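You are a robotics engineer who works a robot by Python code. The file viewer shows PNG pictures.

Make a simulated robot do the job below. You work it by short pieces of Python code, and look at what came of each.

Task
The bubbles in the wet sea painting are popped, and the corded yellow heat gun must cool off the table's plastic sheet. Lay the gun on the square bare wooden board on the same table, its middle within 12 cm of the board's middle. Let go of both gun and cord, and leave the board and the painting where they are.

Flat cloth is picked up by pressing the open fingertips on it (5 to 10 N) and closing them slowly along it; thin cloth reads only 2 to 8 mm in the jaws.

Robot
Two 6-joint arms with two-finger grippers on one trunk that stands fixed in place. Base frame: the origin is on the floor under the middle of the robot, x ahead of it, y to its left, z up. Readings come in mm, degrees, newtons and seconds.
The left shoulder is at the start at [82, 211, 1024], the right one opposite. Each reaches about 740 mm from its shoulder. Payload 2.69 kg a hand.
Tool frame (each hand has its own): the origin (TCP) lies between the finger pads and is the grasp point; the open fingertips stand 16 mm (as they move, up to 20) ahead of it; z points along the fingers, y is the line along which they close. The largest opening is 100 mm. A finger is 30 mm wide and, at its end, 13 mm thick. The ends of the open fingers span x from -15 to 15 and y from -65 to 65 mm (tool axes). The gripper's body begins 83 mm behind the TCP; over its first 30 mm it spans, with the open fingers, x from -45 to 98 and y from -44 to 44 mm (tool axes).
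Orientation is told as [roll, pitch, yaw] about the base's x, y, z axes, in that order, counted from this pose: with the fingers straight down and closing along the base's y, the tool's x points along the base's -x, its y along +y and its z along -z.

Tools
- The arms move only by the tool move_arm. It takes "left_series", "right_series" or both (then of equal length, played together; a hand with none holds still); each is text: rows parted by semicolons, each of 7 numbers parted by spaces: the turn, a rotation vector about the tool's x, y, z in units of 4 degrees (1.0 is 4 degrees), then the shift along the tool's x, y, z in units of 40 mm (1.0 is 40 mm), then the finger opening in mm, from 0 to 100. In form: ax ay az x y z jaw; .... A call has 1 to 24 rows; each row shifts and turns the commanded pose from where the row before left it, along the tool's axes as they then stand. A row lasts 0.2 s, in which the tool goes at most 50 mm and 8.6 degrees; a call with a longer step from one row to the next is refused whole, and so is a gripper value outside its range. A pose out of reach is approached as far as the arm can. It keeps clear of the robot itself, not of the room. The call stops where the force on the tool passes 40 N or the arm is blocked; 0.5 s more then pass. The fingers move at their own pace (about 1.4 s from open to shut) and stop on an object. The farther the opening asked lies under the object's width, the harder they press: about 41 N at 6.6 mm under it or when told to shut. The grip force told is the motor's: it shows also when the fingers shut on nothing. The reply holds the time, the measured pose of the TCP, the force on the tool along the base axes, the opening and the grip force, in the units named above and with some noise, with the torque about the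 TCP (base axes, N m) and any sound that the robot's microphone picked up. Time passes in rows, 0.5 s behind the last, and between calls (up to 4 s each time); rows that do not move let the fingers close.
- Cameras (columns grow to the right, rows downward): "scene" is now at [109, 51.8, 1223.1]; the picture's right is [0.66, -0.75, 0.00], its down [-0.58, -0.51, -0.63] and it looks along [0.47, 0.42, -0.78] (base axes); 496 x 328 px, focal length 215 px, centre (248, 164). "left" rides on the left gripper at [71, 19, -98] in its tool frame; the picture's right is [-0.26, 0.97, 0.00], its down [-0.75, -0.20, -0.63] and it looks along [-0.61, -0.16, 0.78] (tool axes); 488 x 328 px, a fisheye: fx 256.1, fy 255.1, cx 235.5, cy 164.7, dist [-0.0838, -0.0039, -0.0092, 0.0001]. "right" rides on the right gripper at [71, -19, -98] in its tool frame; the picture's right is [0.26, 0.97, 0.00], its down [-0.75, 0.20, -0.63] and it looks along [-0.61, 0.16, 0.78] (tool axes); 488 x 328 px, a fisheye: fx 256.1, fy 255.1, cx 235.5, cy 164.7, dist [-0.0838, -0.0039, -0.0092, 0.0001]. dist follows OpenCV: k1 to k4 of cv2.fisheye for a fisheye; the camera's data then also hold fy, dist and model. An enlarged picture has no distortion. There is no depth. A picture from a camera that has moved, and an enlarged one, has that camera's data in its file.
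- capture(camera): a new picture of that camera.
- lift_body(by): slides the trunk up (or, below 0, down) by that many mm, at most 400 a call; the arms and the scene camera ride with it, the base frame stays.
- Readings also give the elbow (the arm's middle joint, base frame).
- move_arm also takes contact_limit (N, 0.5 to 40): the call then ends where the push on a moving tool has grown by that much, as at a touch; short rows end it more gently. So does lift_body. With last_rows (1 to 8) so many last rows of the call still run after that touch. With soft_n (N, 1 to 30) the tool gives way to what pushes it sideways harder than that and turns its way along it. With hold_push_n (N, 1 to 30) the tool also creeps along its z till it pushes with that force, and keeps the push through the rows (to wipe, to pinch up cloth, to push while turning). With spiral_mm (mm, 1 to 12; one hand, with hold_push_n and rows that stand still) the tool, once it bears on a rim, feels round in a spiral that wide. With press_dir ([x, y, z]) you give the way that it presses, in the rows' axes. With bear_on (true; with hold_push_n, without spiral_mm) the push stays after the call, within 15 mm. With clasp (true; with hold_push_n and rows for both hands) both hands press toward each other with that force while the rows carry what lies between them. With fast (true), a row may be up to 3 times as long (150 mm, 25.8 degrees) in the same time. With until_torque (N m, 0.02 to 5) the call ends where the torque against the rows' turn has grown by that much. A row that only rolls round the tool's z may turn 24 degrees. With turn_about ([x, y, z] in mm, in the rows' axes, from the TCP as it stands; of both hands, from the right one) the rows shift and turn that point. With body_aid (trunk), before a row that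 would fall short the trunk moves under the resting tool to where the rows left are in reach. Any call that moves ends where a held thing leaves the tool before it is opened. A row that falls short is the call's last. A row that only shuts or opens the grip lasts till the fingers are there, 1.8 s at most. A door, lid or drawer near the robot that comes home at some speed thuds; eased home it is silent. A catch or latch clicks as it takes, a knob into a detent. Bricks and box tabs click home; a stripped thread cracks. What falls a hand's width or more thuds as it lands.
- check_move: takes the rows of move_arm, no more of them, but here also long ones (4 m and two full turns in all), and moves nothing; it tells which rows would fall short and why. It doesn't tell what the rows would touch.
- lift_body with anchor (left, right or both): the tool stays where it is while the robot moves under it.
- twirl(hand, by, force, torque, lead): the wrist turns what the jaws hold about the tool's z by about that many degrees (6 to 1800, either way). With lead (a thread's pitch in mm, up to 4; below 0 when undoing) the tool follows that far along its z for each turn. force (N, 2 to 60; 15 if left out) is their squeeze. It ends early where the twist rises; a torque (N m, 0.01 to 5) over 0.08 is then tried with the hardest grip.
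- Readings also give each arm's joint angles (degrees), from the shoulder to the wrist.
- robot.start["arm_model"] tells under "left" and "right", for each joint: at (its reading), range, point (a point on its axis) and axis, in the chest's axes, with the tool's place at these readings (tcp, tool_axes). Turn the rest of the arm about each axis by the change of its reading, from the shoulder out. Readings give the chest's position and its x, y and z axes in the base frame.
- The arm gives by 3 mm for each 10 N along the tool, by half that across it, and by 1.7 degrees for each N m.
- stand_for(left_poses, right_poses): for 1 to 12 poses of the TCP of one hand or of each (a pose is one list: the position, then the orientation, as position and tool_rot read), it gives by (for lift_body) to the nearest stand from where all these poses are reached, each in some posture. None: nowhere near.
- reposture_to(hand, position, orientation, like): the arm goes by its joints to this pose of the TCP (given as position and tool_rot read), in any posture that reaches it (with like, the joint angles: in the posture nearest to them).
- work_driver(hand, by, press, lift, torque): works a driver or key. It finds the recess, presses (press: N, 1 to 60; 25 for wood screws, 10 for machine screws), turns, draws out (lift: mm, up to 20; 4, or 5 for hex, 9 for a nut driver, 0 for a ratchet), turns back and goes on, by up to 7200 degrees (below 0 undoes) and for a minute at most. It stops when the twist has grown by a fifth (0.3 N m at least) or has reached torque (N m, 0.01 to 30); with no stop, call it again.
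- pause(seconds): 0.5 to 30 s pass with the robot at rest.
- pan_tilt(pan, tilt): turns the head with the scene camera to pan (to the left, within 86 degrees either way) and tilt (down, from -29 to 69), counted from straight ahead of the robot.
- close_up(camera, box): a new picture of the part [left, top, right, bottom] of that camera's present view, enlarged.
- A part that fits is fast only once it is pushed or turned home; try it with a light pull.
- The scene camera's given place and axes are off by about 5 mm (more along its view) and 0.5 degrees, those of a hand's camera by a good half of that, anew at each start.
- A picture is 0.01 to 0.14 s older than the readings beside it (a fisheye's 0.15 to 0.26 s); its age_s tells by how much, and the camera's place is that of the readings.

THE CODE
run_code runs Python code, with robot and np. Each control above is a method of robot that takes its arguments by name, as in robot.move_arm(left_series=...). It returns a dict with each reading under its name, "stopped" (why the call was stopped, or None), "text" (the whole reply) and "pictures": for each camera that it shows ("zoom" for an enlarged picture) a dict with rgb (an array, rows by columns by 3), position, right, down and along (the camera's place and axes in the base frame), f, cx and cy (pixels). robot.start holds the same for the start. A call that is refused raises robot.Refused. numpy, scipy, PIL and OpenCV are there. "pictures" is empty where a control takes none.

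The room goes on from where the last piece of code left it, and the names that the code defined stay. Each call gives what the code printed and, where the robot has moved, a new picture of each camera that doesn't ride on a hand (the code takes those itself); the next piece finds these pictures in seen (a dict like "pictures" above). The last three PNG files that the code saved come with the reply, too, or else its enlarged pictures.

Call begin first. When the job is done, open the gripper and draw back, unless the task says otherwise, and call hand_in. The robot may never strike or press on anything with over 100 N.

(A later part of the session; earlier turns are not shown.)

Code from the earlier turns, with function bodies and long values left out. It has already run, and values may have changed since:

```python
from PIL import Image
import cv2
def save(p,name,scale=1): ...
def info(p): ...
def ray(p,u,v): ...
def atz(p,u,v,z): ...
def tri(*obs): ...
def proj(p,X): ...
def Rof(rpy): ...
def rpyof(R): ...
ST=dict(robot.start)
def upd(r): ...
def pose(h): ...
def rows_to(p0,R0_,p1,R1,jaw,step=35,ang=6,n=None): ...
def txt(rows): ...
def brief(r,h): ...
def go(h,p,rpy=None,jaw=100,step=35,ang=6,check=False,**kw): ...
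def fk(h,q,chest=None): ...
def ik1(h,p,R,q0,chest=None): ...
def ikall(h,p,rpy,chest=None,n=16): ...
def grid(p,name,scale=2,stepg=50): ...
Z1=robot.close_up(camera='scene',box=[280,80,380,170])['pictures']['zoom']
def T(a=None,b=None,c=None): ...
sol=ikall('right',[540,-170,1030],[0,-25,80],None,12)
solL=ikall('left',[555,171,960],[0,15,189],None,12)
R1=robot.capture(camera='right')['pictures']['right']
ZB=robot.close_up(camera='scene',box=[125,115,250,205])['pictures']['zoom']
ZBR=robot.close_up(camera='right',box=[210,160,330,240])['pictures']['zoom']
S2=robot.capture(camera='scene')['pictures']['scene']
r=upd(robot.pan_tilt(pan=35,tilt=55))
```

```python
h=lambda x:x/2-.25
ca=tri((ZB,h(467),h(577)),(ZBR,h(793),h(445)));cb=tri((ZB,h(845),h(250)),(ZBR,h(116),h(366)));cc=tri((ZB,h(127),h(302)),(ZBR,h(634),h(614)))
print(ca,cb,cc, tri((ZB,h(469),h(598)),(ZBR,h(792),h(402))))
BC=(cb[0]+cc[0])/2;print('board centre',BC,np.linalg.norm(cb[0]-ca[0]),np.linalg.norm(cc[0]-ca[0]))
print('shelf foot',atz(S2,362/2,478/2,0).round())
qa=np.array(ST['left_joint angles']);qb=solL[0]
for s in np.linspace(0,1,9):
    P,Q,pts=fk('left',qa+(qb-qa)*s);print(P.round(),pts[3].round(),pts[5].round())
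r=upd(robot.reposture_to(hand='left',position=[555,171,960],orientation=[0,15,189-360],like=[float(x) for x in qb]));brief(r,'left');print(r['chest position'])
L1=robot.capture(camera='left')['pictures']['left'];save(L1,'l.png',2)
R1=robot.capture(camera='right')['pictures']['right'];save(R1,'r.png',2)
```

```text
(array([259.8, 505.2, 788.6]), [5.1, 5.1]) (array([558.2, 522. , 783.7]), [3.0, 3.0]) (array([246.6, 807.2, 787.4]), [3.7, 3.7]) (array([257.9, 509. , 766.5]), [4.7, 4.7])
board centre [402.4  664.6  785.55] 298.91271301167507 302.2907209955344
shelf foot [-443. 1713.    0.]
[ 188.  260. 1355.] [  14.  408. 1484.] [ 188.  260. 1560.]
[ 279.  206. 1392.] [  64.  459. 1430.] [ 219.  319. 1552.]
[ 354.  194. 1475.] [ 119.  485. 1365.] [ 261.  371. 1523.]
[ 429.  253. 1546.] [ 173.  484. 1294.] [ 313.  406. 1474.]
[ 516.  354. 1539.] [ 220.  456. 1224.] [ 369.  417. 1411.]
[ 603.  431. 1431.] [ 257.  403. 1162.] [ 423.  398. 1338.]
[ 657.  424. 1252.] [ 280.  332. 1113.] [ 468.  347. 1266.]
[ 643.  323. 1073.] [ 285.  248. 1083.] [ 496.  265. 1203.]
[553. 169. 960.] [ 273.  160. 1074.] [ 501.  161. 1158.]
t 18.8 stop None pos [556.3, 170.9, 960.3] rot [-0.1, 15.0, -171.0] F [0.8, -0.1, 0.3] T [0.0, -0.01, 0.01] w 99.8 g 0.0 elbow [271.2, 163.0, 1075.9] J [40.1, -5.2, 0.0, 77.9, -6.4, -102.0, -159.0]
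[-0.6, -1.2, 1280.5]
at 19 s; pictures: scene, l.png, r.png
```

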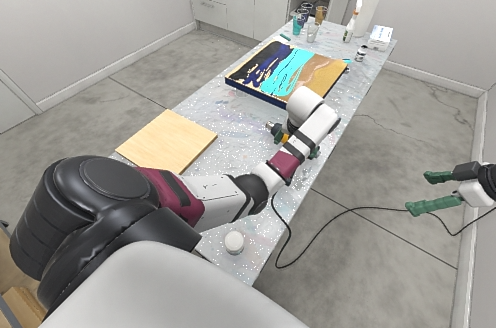

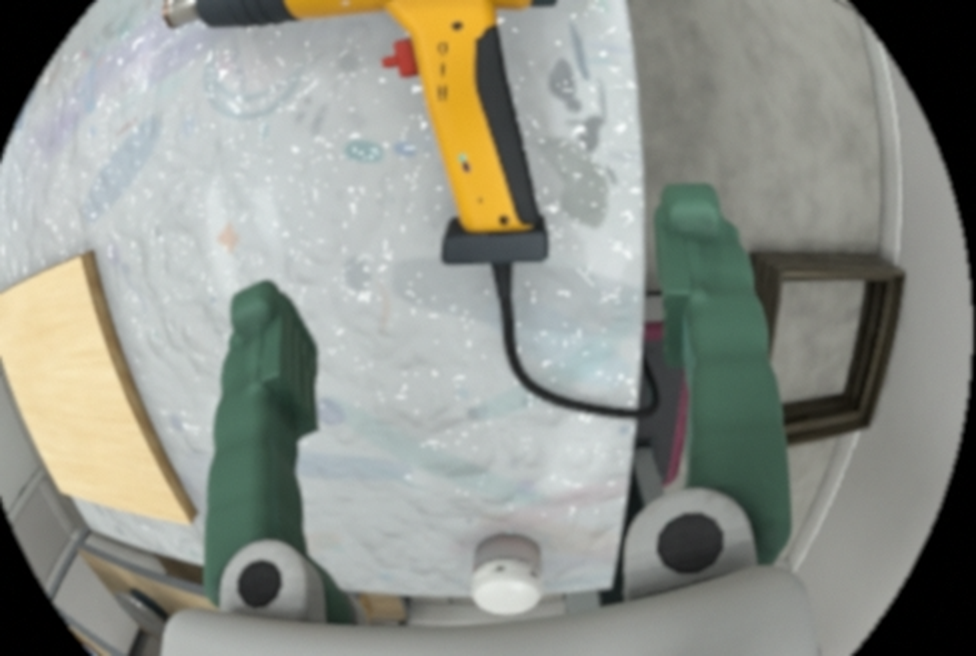

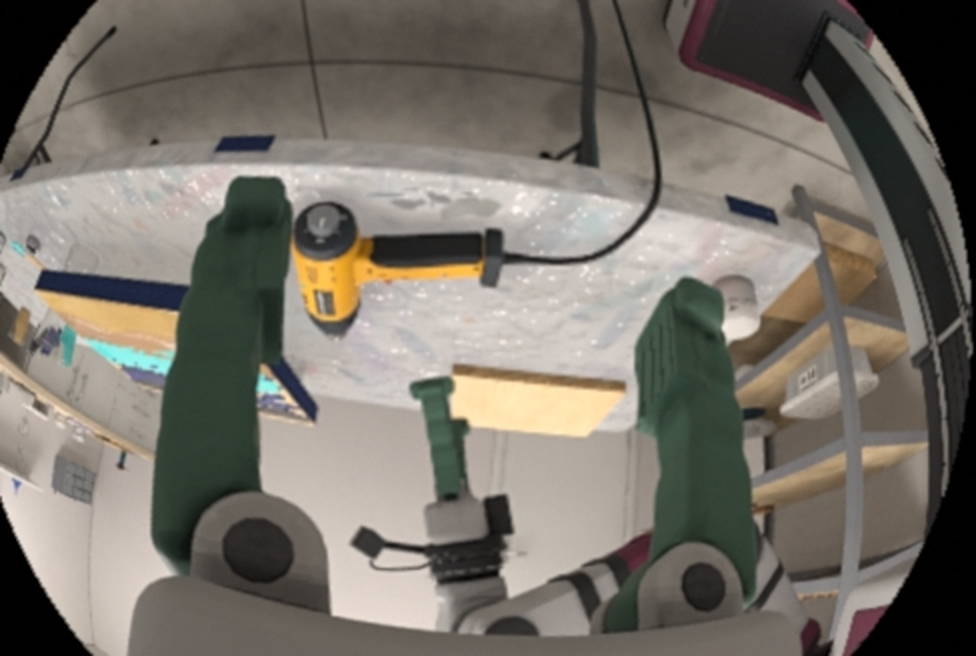

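```python
Z4=robot.close_up(camera='left',box=[165,0,305,140])['pictures']['zoom'];grid(Z4,'z4.png');print(info(Z4))
Z5=robot.close_up(camera='right',box=[135,80,275,180])['pictures']['zoom'];grid(Z5,'z5.png');print(info(Z5))
```

```text
{'position': array([ 600.4,  158.7, 1073. ]), 'right': array([-0.0947, -0.9931, -0.0693]), 'down': array([-0.9087,  0.0578,  0.4134]), 'along': array([-0.4065,  0.1022, -0.908 ]), 'f': 660.8, 'cx': 245.7, 'cy': 552.2, 'age_s': 0.255}
{'position': array([ 539.6, -276.8, 1087.6]), 'right': array([-0.9924, -0.0578, -0.1083]), 'down': array([-0.1227,  0.4397,  0.8897]), 'along': array([-0.0039,  0.8963, -0.4435]), 'f': 803.2, 'cx': 356.3, 'cy': 368.6, 'age_s': 0.189}
at 19 s; pictures: z4.png, z5.png
```

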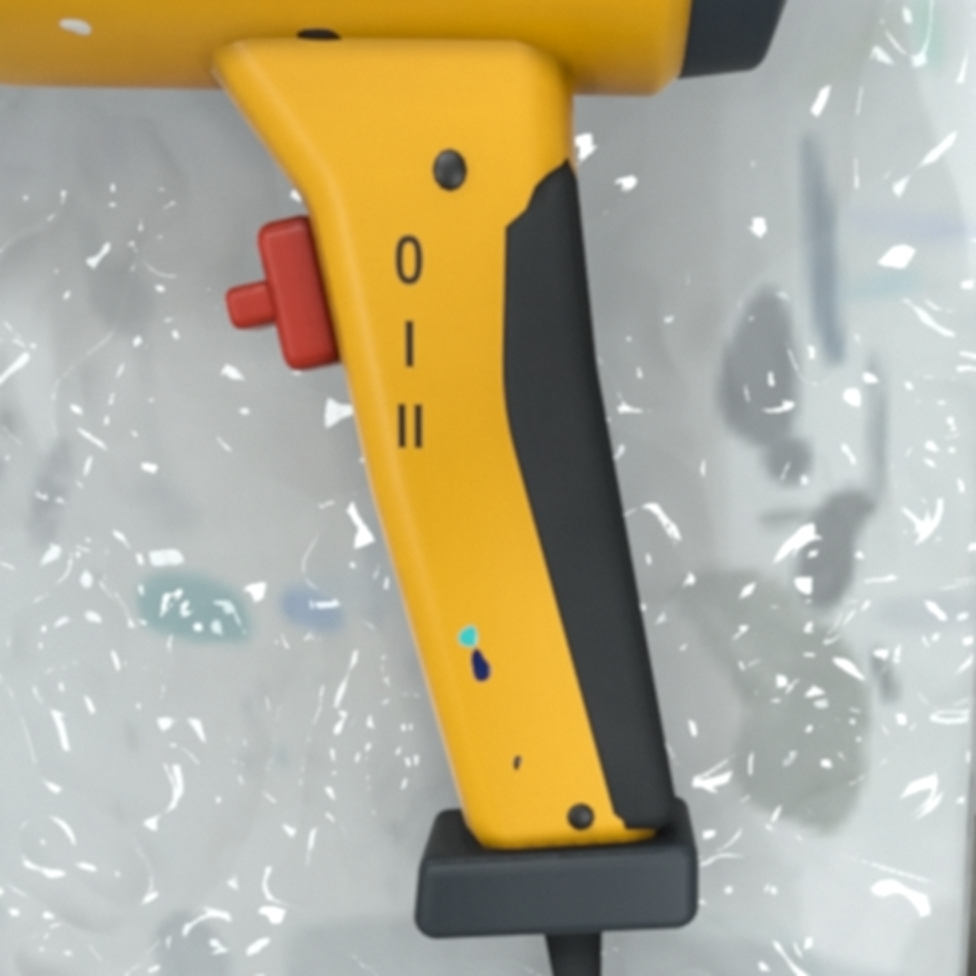

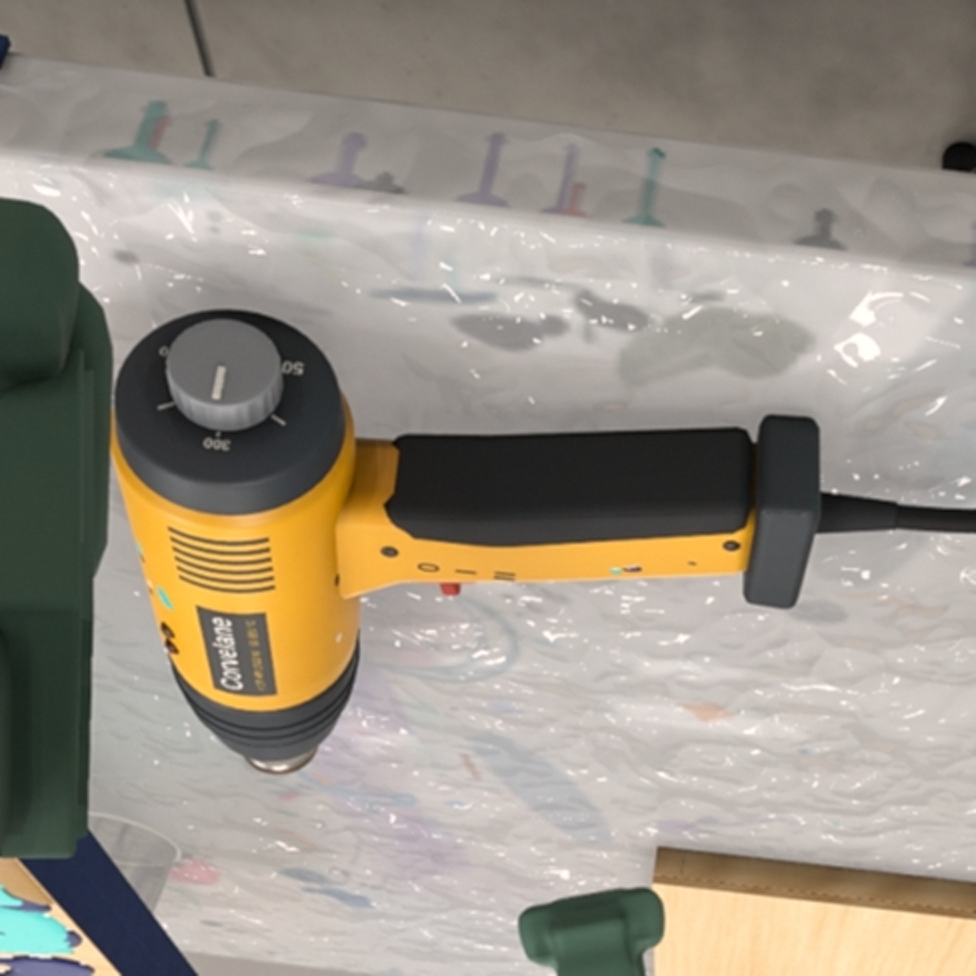

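```python
print('screw up',tri((Z4,h(450),h(169)),(Z5,h(390),h(552)),(Z1,h(544),h(307))))
print('screw low',tri((Z4,h(581),h(817)),(Z5,h(731),h(546)),(Z1,h(435),h(490))))
print('paint',tri((Z4,h(468),h(637)),(Z5,h(616),h(571)),(Z1,h(439),h(410))))
for n,uv,z in (('f0',(352,385),797),('f1',(390,540),795),('f2',(440,720),792),('f3',(462,805),790),('b0',(600,385),797),('b1',(628,540),795),('b2',(662,720),792),('b3',(676,800),790),('sw',(292,368),800),('sw',(338,360),800),('swtip',(232,326),798),('base',(425,860),805),('base',(692,850),805)): print(n,atz(Z4,h(uv[0]),h(uv[1]),z).round(1))
```

```text
screw up (array([652.5, 180.5, 808.7]), [1.5, 1.3, 1.8])
screw low (array([540.9, 165.6, 799.8]), [1.1, 1.8, 1.8])
paint (array([578.1, 185.2, 802.1]), [1.3, 1.5, 1.4])
f0 [624.5 201.8 797. ]
f1 [597.6 198.4 795. ]
f2 [562.6 192.8 792. ]
f3 [544.3 190.3 790. ]
b0 [620.  156.2 797. ]
b1 [593.3 152.4 795. ]
b2 [558.7 147.2 792. ]
b3 [541.7 144.9 790. ]
sw [628.1 212.  800. ]
sw [628.5 203.3 800. ]
swtip [636.1 222.4 798. ]
base [536.7 197.4 805. ]
base [534.5 142.8 805. ]
at 19 s; pictures: none, as the robot has not moved
```

```python
G=np.array([600,176,791.]);GR=[0,15,188.2-360];zt=Rof(GR)[:,2]
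P1=G-zt*71
r=go('left',P1+[0,0,100],GR,jaw=80,step=20)
r=upd(robot.lift_body(by=-100));brief(r,'left');print(r['chest position'])
L2=robot.capture(camera='left')['pictures']['left']
def overlay(p,pts,name,scale=2):
    im=cv2.resize(np.ascontiguousarray(p['rgb']).astype(np.uint8),None,fx=scale,fy=scale,interpolation=cv2.INTER_CUBIC)
    for X in pts:
        u,v=(proj(p,X)+.5)*scale;cv2.circle(im,(int(u),int(v)),3,(255,0,255),-1)
    Image.fromarray(im).save(name)
Rg=Rof(GR)
pts=[G+Rg@np.array([x,y,z]) for x in(-15,15) for y in(-23,23) for z in (0,18)]+[G]
overlay(L2,pts,'l.png')
R2=robot.capture(camera='right')['pictures']['right'];overlay(R2,pts,'r.png')
```

```text
t 19.6 stop None pos [580.6, 175.1, 960.3] rot [0.0, 14.9, -171.6] F [0.5, -0.2, -0.8] T [-0.01, 0.02, -0.02] w 80.2 g 0.1 elbow [295.4, 169.8, 1092.7] J [44.8, -2.5, 0.0, 69.0, -3.0, -97.6, -158.2]
t 21.3 stop None pos [579.4, 172.5, 860.4] rot [0.0, 15.0, -171.6] F [-0.2, 0.2, 1.1] T [-0.02, -0.06, -0.01] w 80.2 g 0.0 elbow [293.6, 169.0, 990.6] J [44.8, -2.6, 0.0, 69.0, -3.0, -97.5, -158.2]
[-0.7, 0.2, 1179.9]
at 21 s; pictures: scene, l.png, r.png
```

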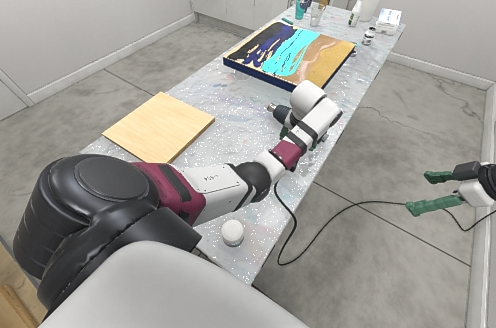

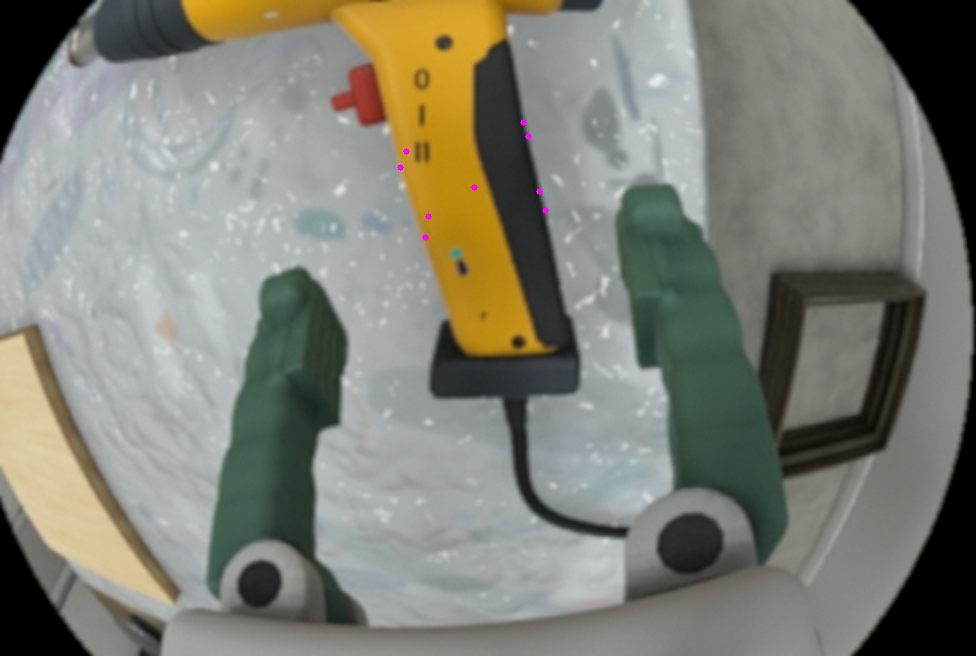

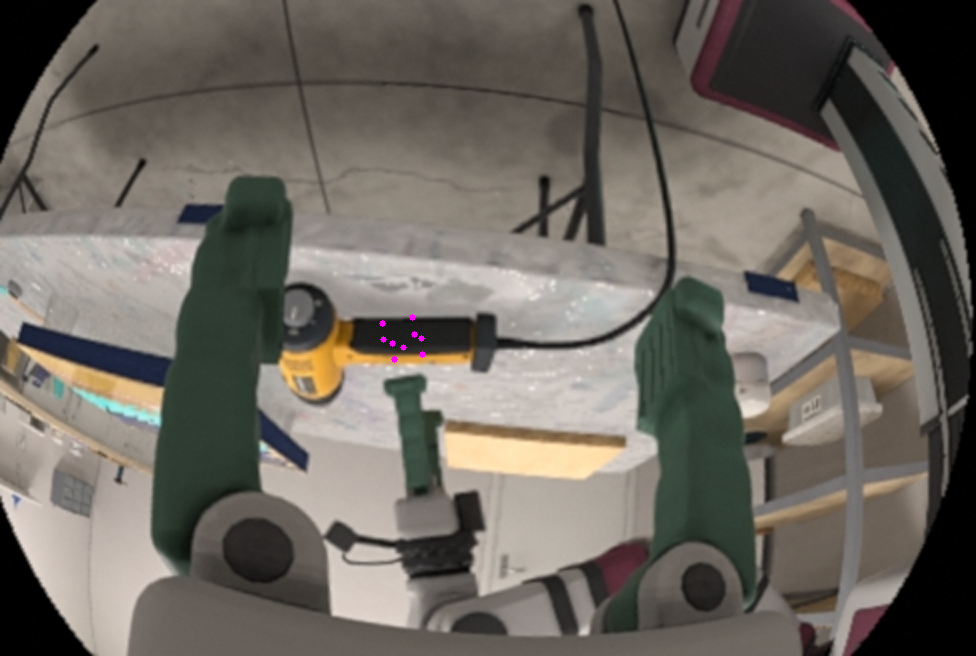

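```python
r=go('left',G,GR,jaw=80,step=10,contact_limit=5)
L3=robot.capture(camera='left')['pictures']['left'];overlay(L3,pts,'l.png')
Z6=robot.close_up(camera='right',box=[135,110,275,210])['pictures']['zoom'];grid(Z6,'z6.png')
```

```text
t 24.6 stop None pos [601.6, 179.2, 788.4] rot [0.3, 15.0, -171.9] F [-0.3, 0.0, -0.2] T [0.04, 0.01, 0.01] w 80.2 g 0.1 elbow [305.6, 172.1, 1004.0] J [47.9, -1.3, 0.0, 45.7, -0.9, -77.0, -157.7]
at 25 s; pictures: scene, l.png, z6.png
```

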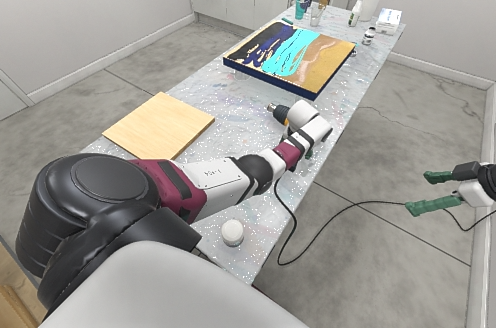

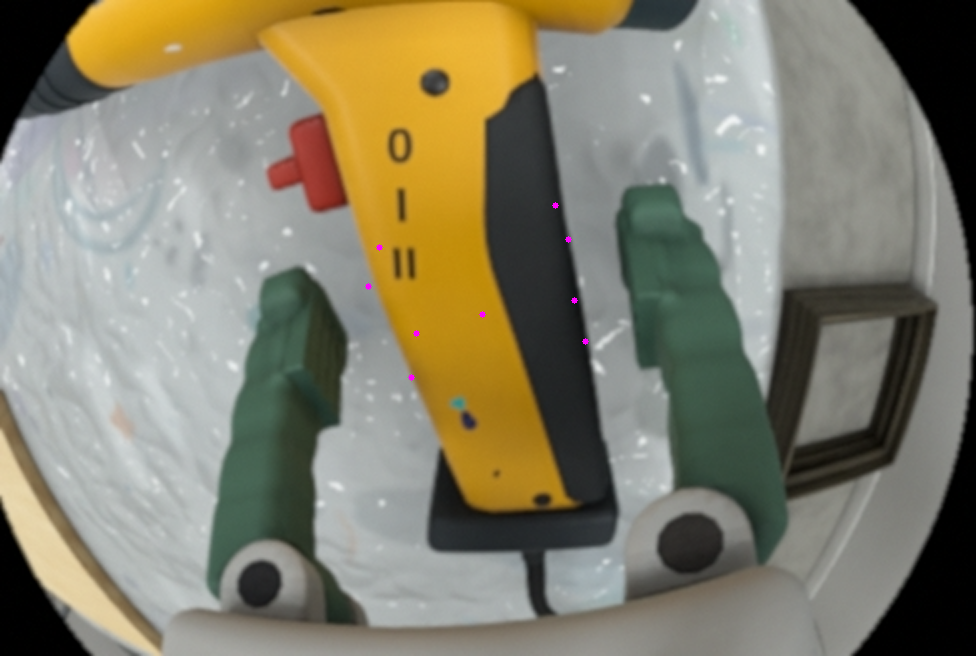

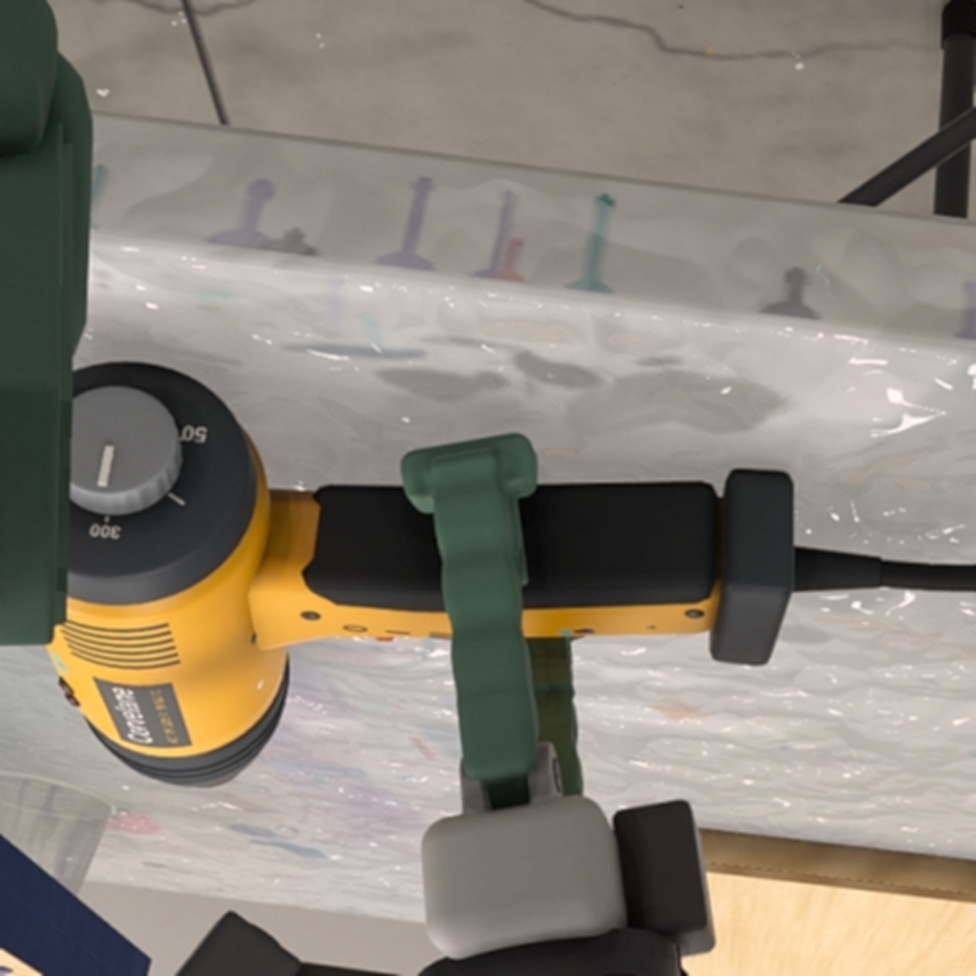

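```python
r=go('left',[600.5,176,790],GR,jaw=80,step=10)
r=upd(robot.move_arm(left_series='0 0 0 0 0 0 56; 0 0 0 0 0 0 56'));brief(r,'left')
r=upd(robot.move_arm(left_series='0 0 0 0 0 0 0; 0 0 0 0 0 0 0; 0 0 0 0 0 0 0; 0 0 0 0 0 0 0'));brief(r,'left')
L4=robot.capture(camera='left')['pictures']['left'];save(L4,'l.png',2)
Z7=robot.close_up(camera='right',box=[135,110,275,210])['pictures']['zoom'];grid(Z7,'z6.png')
```

```text
t 25.3 stop None pos [600.2, 176.0, 789.5] rot [-0.2, 14.8, -172.2] F [-0.3, -0.4, -1.0] T [0.0, -0.01, 0.02] w 80.2 g 0.0 elbow [304.4, 167.8, 1007.4] J [48.3, -1.7, 0.0, 45.3, -1.6, -77.4, -157.3]
t 26.4 stop None pos [601.4, 175.4, 790.3] rot [-0.3, 14.8, -172.2] F [-0.1, -0.5, 0.1] T [-0.03, 0.01, 0.02] w 55.9 g 0.0 elbow [303.6, 167.4, 1005.8] J [48.4, -1.7, 0.0, 45.3, -1.6, -77.5, -157.3]
t 28.0 stop None pos [601.2, 175.5, 790.0] rot [-0.3, 14.9, -172.2] F [1.0, 0.0, 0.4] T [0.22, 0.07, -0.02] w 54.7 g 38.8 elbow [306.1, 165.6, 1006.9] J [48.2, -1.8, 0.0, 45.5, -1.8, -77.5, -157.3]
at 28 s; pictures: scene, l.png, z6.png
```

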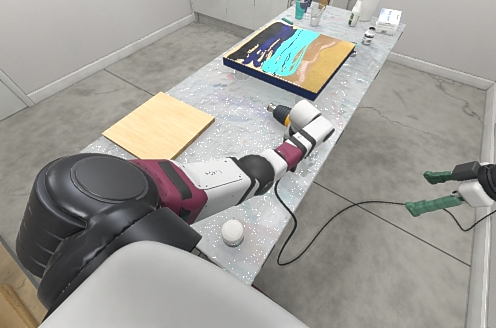

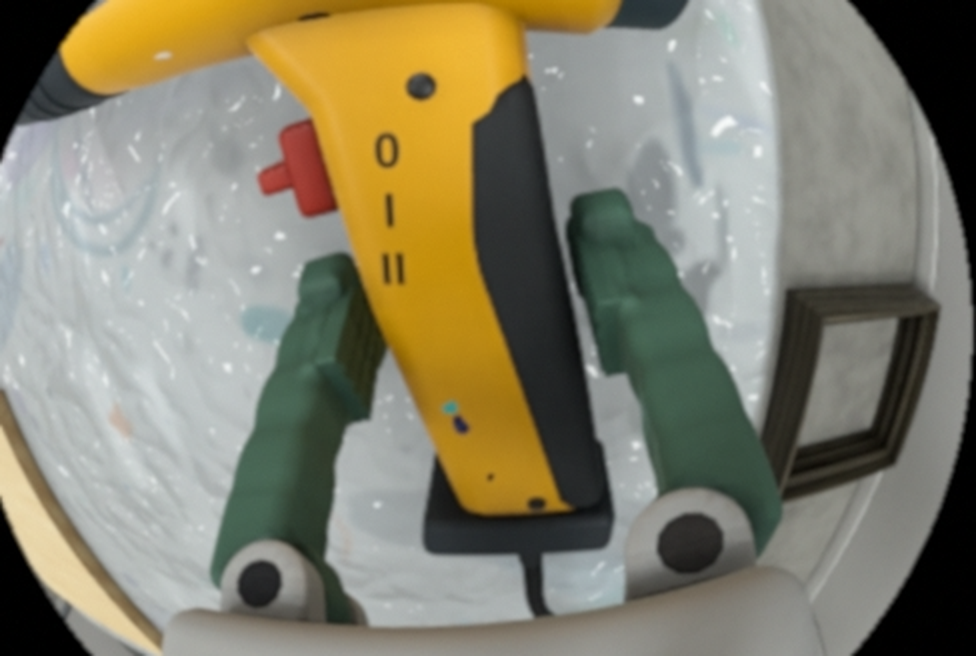

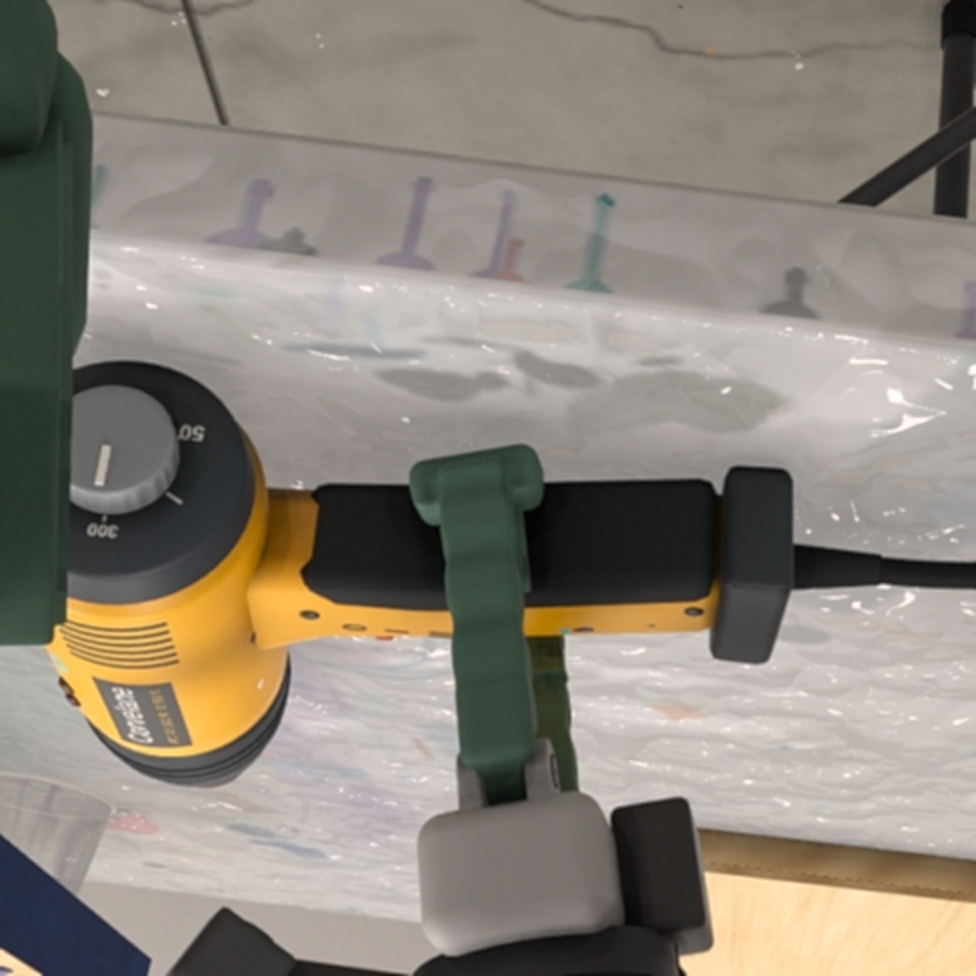

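```python
p,R=pose('left')
r=go('left',p+[0,0,15],None,jaw=0,step=3)
r=upd(robot.pause(seconds=1));brief(r,'left')
L5=robot.capture(camera='left')['pictures']['left'];save(L5,'l.png',2)
Z8=robot.close_up(camera='right',box=[135,110,275,210])['pictures']['zoom'];grid(Z8,'z6.png')
```

```text
t 29.5 stop None pos [601.8, 176.6, 802.9] rot [0.0, 14.6, -172.0] F [-0.1, 0.7, -5.6] T [-0.05, 0.13, -0.01] w 54.7 g 38.7 elbow [305.6, 170.3, 1004.8] J [48.0, -1.6, 0.0, 49.5, -1.4, -81.3, -157.6]
t 30.6 stop None pos [601.7, 176.4, 803.3] rot [-0.2, 14.8, -171.9] F [0.2, -0.5, -5.6] T [0.04, 0.11, -0.01] w 54.7 g 38.9 elbow [304.9, 168.2, 1001.0] J [47.9, -1.8, 0.0, 49.8, -1.7, -81.4, -157.5]
at 31 s; pictures: scene, l.png, z6.png
```

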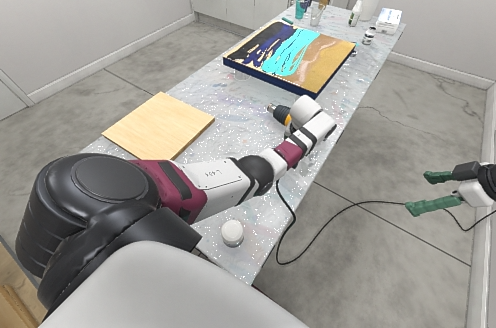

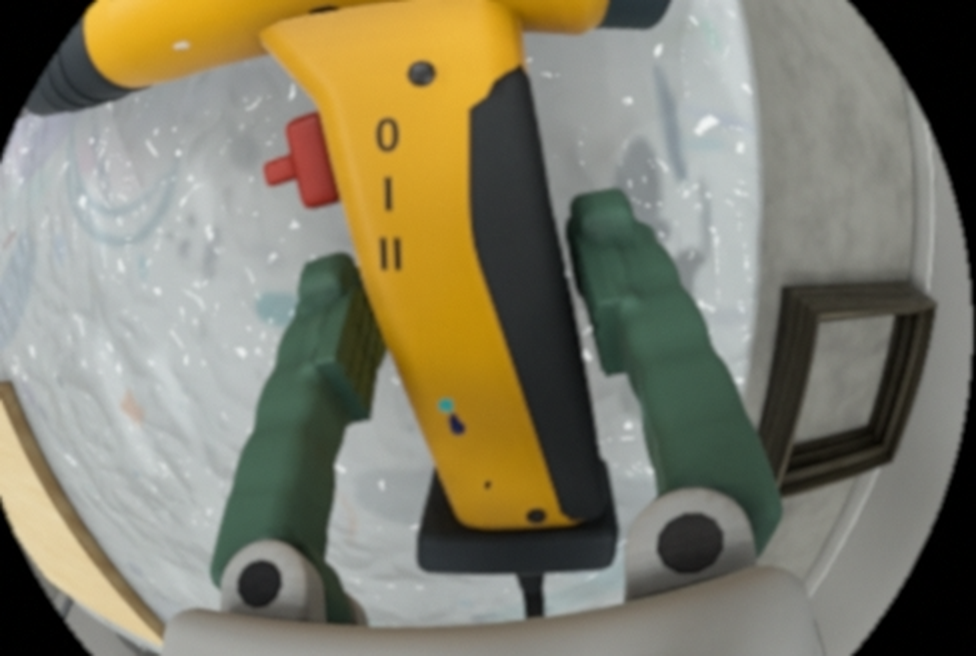

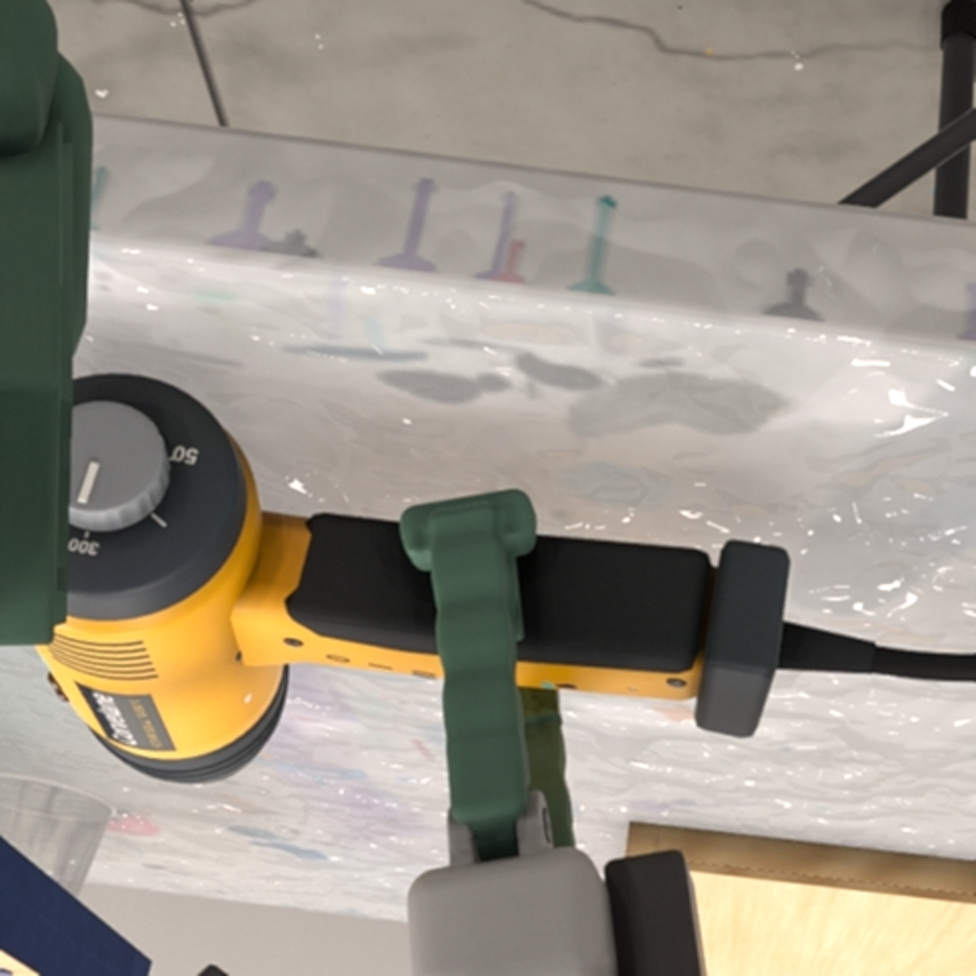

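```python
Z9=robot.close_up(camera='left',box=[140,80,330,230])['pictures']['zoom'];grid(Z9,'z9.png');print(info(Z9))
pz9=pose('left')
r=go('left',[601,176,790.5],None,jaw=0,step=3)
r=upd(robot.pause(seconds=.6));brief(r,'left')
```

```text
{'position': array([646.2, 164.4, 917.9]), 'right': array([-0.1141, -0.9912, -0.067 ]), 'down': array([-0.9058,  0.0761,  0.417 ]), 'along': array([-0.4083,  0.1083, -0.9065]), 'f': 586.6, 'cx': 245.3, 'cy': 270.7, 'age_s': 0.253}
t 31.8 stop None pos [599.0, 175.8, 792.3] rot [-0.4, 15.1, -171.8] F [-1.5, 0.0, -2.9] T [0.14, 0.03, 0.12] w 54.3 g 38.9 elbow [304.4, 165.4, 1003.1] J [47.8, -2.1, 0.0, 46.7, -2.3, -78.1, -157.1]
t 32.5 stop None pos [599.1, 175.9, 792.5] rot [-0.4, 15.0, -171.9] F [-1.2, -0.2, -2.5] T [0.12, 0.05, 0.07] w 54.3 g 39.0 elbow [304.4, 165.4, 1003.1] J [47.9, -2.0, 0.0, 46.6, -2.2, -78.2, -157.1]
at 33 s; pictures: scene, z9.png
```

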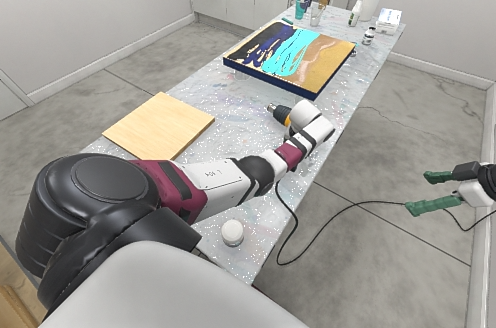

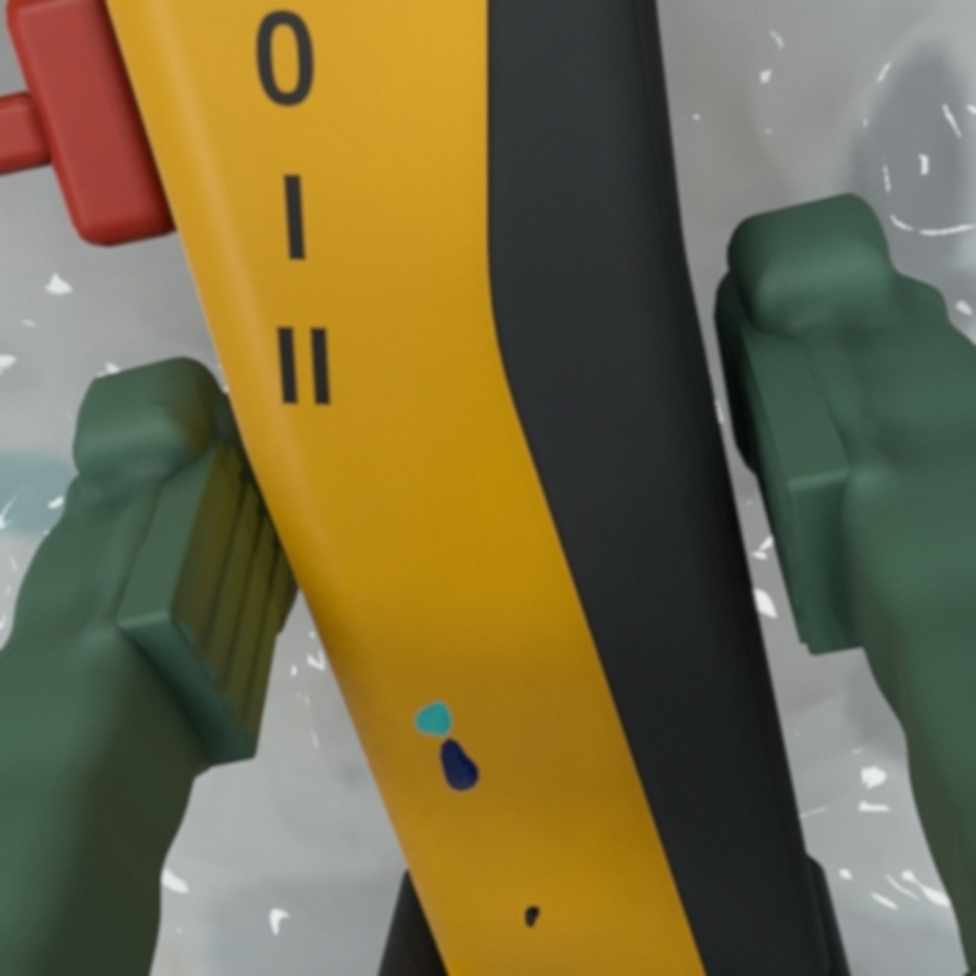

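```python
def sym(p,ps,a,b):
    P,R=ps
    o1,d1=ray(p,h(a[0]),h(a[1]));o2,d2=ray(p,h(b[0]),h(b[1]))
    o1=R.T@(o1-P);d1=R.T@d1;o2=R.T@(o2-P);d2=R.T@d2
    M=np.diag([1,-1,1]);o1=M@o1;d1=M@d1
    A=np.zeros((3,3));bb=np.zeros(3)
    for o,d in((o1,d1),(o2,d2)):
        Q=np.eye(3)-np.outer(d,d);A+=Q;bb+=Q@o
    X=np.linalg.solve(A,bb);return X.round(1),round(np.linalg.norm(np.cross(X-o1,d1)),1)
def onx(p,ps,a,x):
    P,R=ps;o,d=ray(p,h(a[0]),h(a[1]));o=R.T@(o-P);d=R.T@d;return (o+d*(x-o[0])/d[0]).round(1)
print('cam',pz9[1].T@(Z9['position']-pz9[0]))
for x in (10,12,15):
  print(x,'heel front',onx(Z9,pz9,(170,617),x),onx(Z9,pz9,(790,483),x),'heel rear',onx(Z9,pz9,(254,755),-x),onx(Z9,pz9,(810,652),-x))
  print(x,'pad tip front',onx(Z9,pz9,(222,440),x),onx(Z9,pz9,(741,330),x),'tip',onx(Z9,pz9,(205,365),x),onx(Z9,pz9,(735,235),x))
```

```text
cam [  70.23378681   17.80129698 -100.0386876 ]
10 heel front [ 10.  -27.5 -23.9] [ 10.   26.7 -23.5] heel rear [-10.  -28.  -22.9] [-10.   26.5 -23.2]
10 pad tip front [ 10.  -27.8   3.9] [10.  27.   1.6] tip [ 10.  -33.4  22.1] [10.  29.7 21.7]
12 heel front [ 12.  -26.  -26.4] [ 12.   26.4 -26.1] heel rear [-12.  -29.1 -21. ] [-12.   26.7 -21.2]
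12 pad tip front [ 12.  -26.3   0.5] [12.  26.7 -1.8] tip [ 12.  -31.7  18. ] [12.  29.3 17.7]
15 heel front [ 15.  -23.7 -30.2] [ 15.   26.  -29.9] heel rear [-15.  -30.8 -18.1] [-15.   27.  -18.4]
15 pad tip front [ 15.  -24.1  -4.7] [15.  26.2 -6.8] tip [ 15.  -29.2  11.9] [15.  28.7 11.6]
at 33 s; pictures: none, as the robot has not moved
```

```python
def jaw(w,n=2,hh='left'):
    r=upd(robot.move_arm(**{hh+'_series':'; '.join(['0 0 0 0 0 0 %g'%w]*n)}));brief(r,hh);return r
r=go('left',[600,176,790.3],None,jaw=0,step=3)
jaw(58);jaw(72)
r=go('left',[593,175,790.5],[0,15,175.2],jaw=72,step=5,ang=3,contact_limit=5)
L6=robot.capture(camera='left')['pictures']['left'];save(L6,'l.png',2)
```

```text
t 33.0 stop None pos [601.1, 173.6, 789.8] rot [-0.2, 15.1, -171.8] F [-0.9, 0.1, -1.6] T [0.02, -0.05, 0.1] w 54.3 g 38.3 elbow [304.3, 168.5, 1006.1] J [48.0, -2.0, 0.0, 46.0, -2.1, -77.5, -156.9]
t 34.0 stop None pos [601.4, 173.3, 789.6] rot [-0.2, 15.2, -171.8] F [0.8, -0.3, 0.7] T [0.0, 0.0, -0.01] w 58.5 g 0.0 elbow [304.3, 168.5, 1006.1] J [48.0, -2.0, 0.0, 45.9, -2.1, -77.4, -156.9]
t 35.0 stop None pos [601.5, 173.4, 789.4] rot [-0.3, 15.2, -171.8] F [-0.2, -0.6, -0.6] T [0.0, -0.01, -0.01] w 72.4 g 0.0 elbow [304.3, 168.5, 1006.1] J [48.1, -2.0, 0.0, 45.8, -2.1, -77.3, -156.9]
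t 36.5 stop None pos [591.9, 176.6, 792.5] rot [0.3, 14.6, 175.4] F [0.9, -0.1, 0.2] T [-0.01, 0.0, 0.0] w 72.4 g 0.1 elbow [297.2, 177.3, 993.1] J [45.1, -0.8, 0.0, 53.1, 2.2, -81.2, -171.5]
at 37 s; pictures: scene, l.png
```

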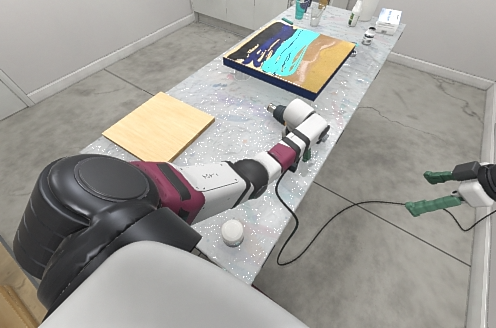

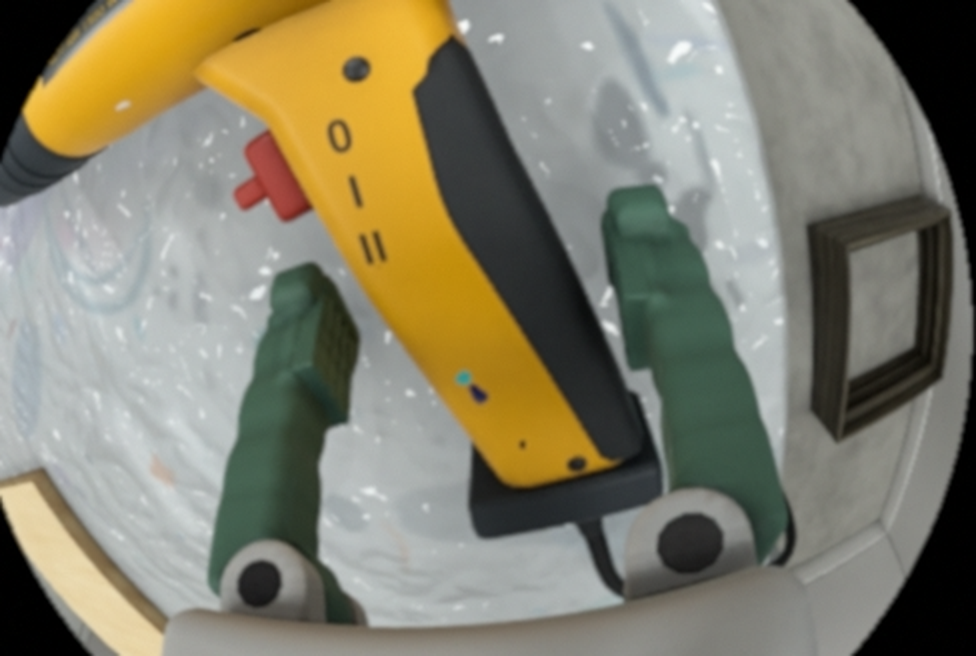

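```python
r=go('left',[593,175,790.5],[0,15,175.4],jaw=72,step=5,ang=3,contact_limit=5)
for w in (62,58,54,50,46,42):
    r=jaw(w)
    if r['left_grasp_force']>15: break
L7=robot.capture(camera='left')['pictures']['left'];save(L7,'l.png',2)
Z10=robot.close_up(camera='left',box=[140,80,330,230])['pictures']['zoom'];grid(Z10,'z9.png')
```

```text
t 37.2 stop None pos [593.3, 174.9, 790.7] rot [0.0, 14.9, 175.3] F [-0.1, 0.9, -0.1] T [-0.01, -0.02, 0.02] w 72.4 g 0.0 elbow [298.8, 177.8, 994.8] J [45.2, -1.1, 0.0, 52.0, 1.7, -80.0, -171.3]
t 38.2 stop None pos [593.5, 174.9, 790.6] rot [0.0, 14.9, 175.3] F [-0.2, 0.0, -0.2] T [-0.02, 0.01, 0.03] w 62.3 g 0.1 elbow [295.4, 172.7, 992.3] J [45.3, -1.1, 0.0, 51.8, 1.7, -79.9, -171.3]
t 39.3 stop None pos [593.5, 175.4, 790.4] rot [-0.2, 15.3, 175.3] F [-0.2, -0.2, -0.8] T [0.21, -0.04, 0.16] w 59.2 g 5.3 elbow [295.0, 176.6, 990.9] J [45.1, -1.1, 0.0, 52.1, 1.5, -79.7, -171.3]
t 40.4 stop None pos [593.3, 175.4, 790.6] rot [-0.6, 15.4, 175.3] F [1.3, 1.3, 0.0] T [0.2, -0.09, 0.3] w 57.2 g 15.7 elbow [296.5, 174.2, 992.6] J [45.0, -1.4, 0.0, 52.1, 0.7, -79.8, -171.1]
at 40 s; pictures: scene, l.png, z9.png
```

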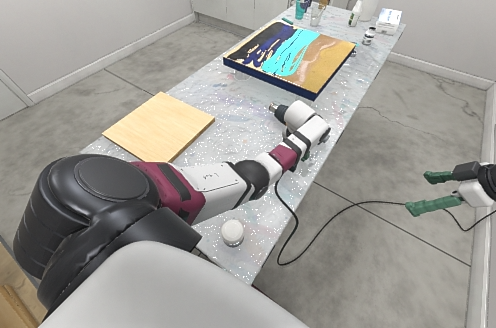

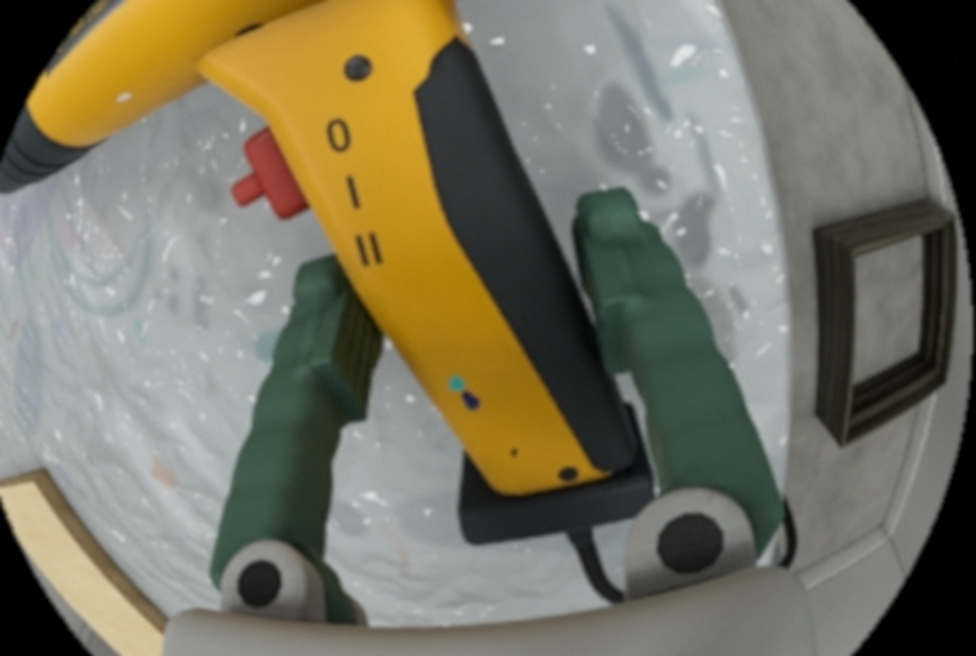

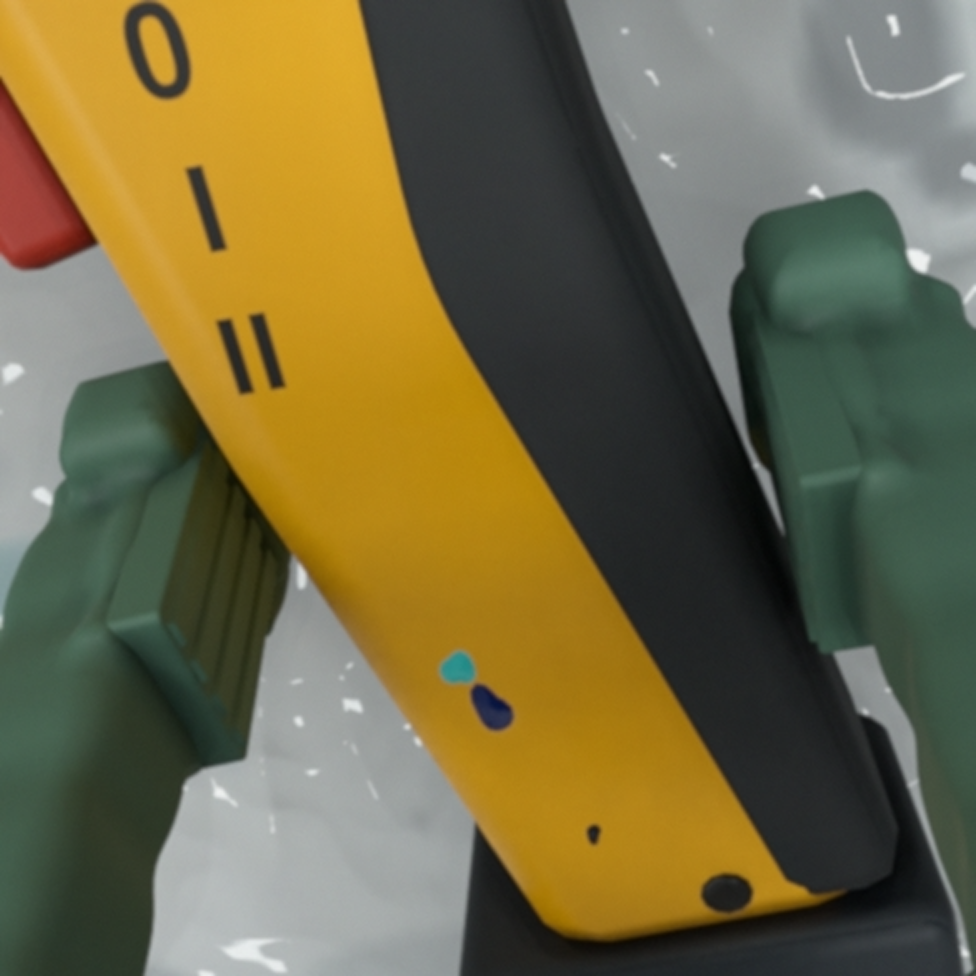

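```python
jaw(72)
r=go('left',[598,176.5,790.5],[0,15,195-360],jaw=72,step=5,ang=3,contact_limit=5)
r=go('left',[598,176.5,790.5],[0,15,195-360],jaw=72,step=5,ang=3,contact_limit=5)
for w in (60,56,52,48,44):
    r=jaw(w)
    if r['left_grasp_force']>12: break
L7=robot.capture(camera='left')['pictures']['left'];save(L7,'l.png',2)
Z10=robot.close_up(camera='left',box=[140,80,330,230])['pictures']['zoom'];grid(Z10,'z9.png')
```

```text
t 41.3 stop None pos [593.4, 174.2, 791.1] rot [-0.2, 15.2, 175.1] F [0.5, 0.3, 0.1] T [-0.03, -0.01, 0.01] w 71.6 g 0.0 elbow [295.6, 177.4, 996.1] J [45.1, -1.1, 0.0, 52.2, 1.6, -79.9, -171.5]
t 43.1 stop None pos [597.9, 175.2, 790.0] rot [0.0, 15.0, -165.0] F [0.7, 0.8, -0.9] T [-0.02, 0.0, 0.02] w 71.6 g 0.0 elbow [303.6, 166.4, 1005.4] J [47.9, -2.5, 0.0, 45.7, -3.9, -77.9, -149.7]
t 43.7 stop None pos [597.8, 177.0, 791.3] rot [0.0, 15.1, -165.1] F [-0.2, -0.2, 0.2] T [-0.02, 0.02, 0.0] w 71.6 g 0.1 elbow [307.2, 169.1, 1008.3] J [47.9, -2.2, 0.0, 45.9, -3.7, -78.0, -150.0]
t 44.7 stop None pos [598.9, 175.9, 791.8] rot [0.0, 15.0, -165.1] F [0.3, -2.3, 0.2] T [-0.02, -0.03, -0.03] w 59.8 g 1.7 elbow [302.4, 166.7, 1003.2] J [47.7, -2.4, 0.0, 46.2, -3.8, -78.2, -150.0]
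t 45.7 stop None pos [599.0, 177.8, 791.0] rot [0.1, 15.1, -165.0] F [2.0, -1.9, 0.7] T [-0.03, -0.02, -0.02] w 56.4 g 1.5 elbow [305.4, 170.1, 1001.9] J [47.6, -2.3, 0.0, 46.4, -3.7, -78.2, -150.0]
t 46.9 stop None pos [598.9, 177.5, 791.1] rot [0.4, 15.0, -165.4] F [1.3, -2.1, 0.6] T [-0.1, -0.02, -0.12] w 55.3 g 16.4 elbow [303.3, 166.6, 1000.4] J [47.5, -2.2, 0.0, 46.7, -3.4, -78.2, -150.4]
at 47 s; pictures: scene, l.png, z9.png
```

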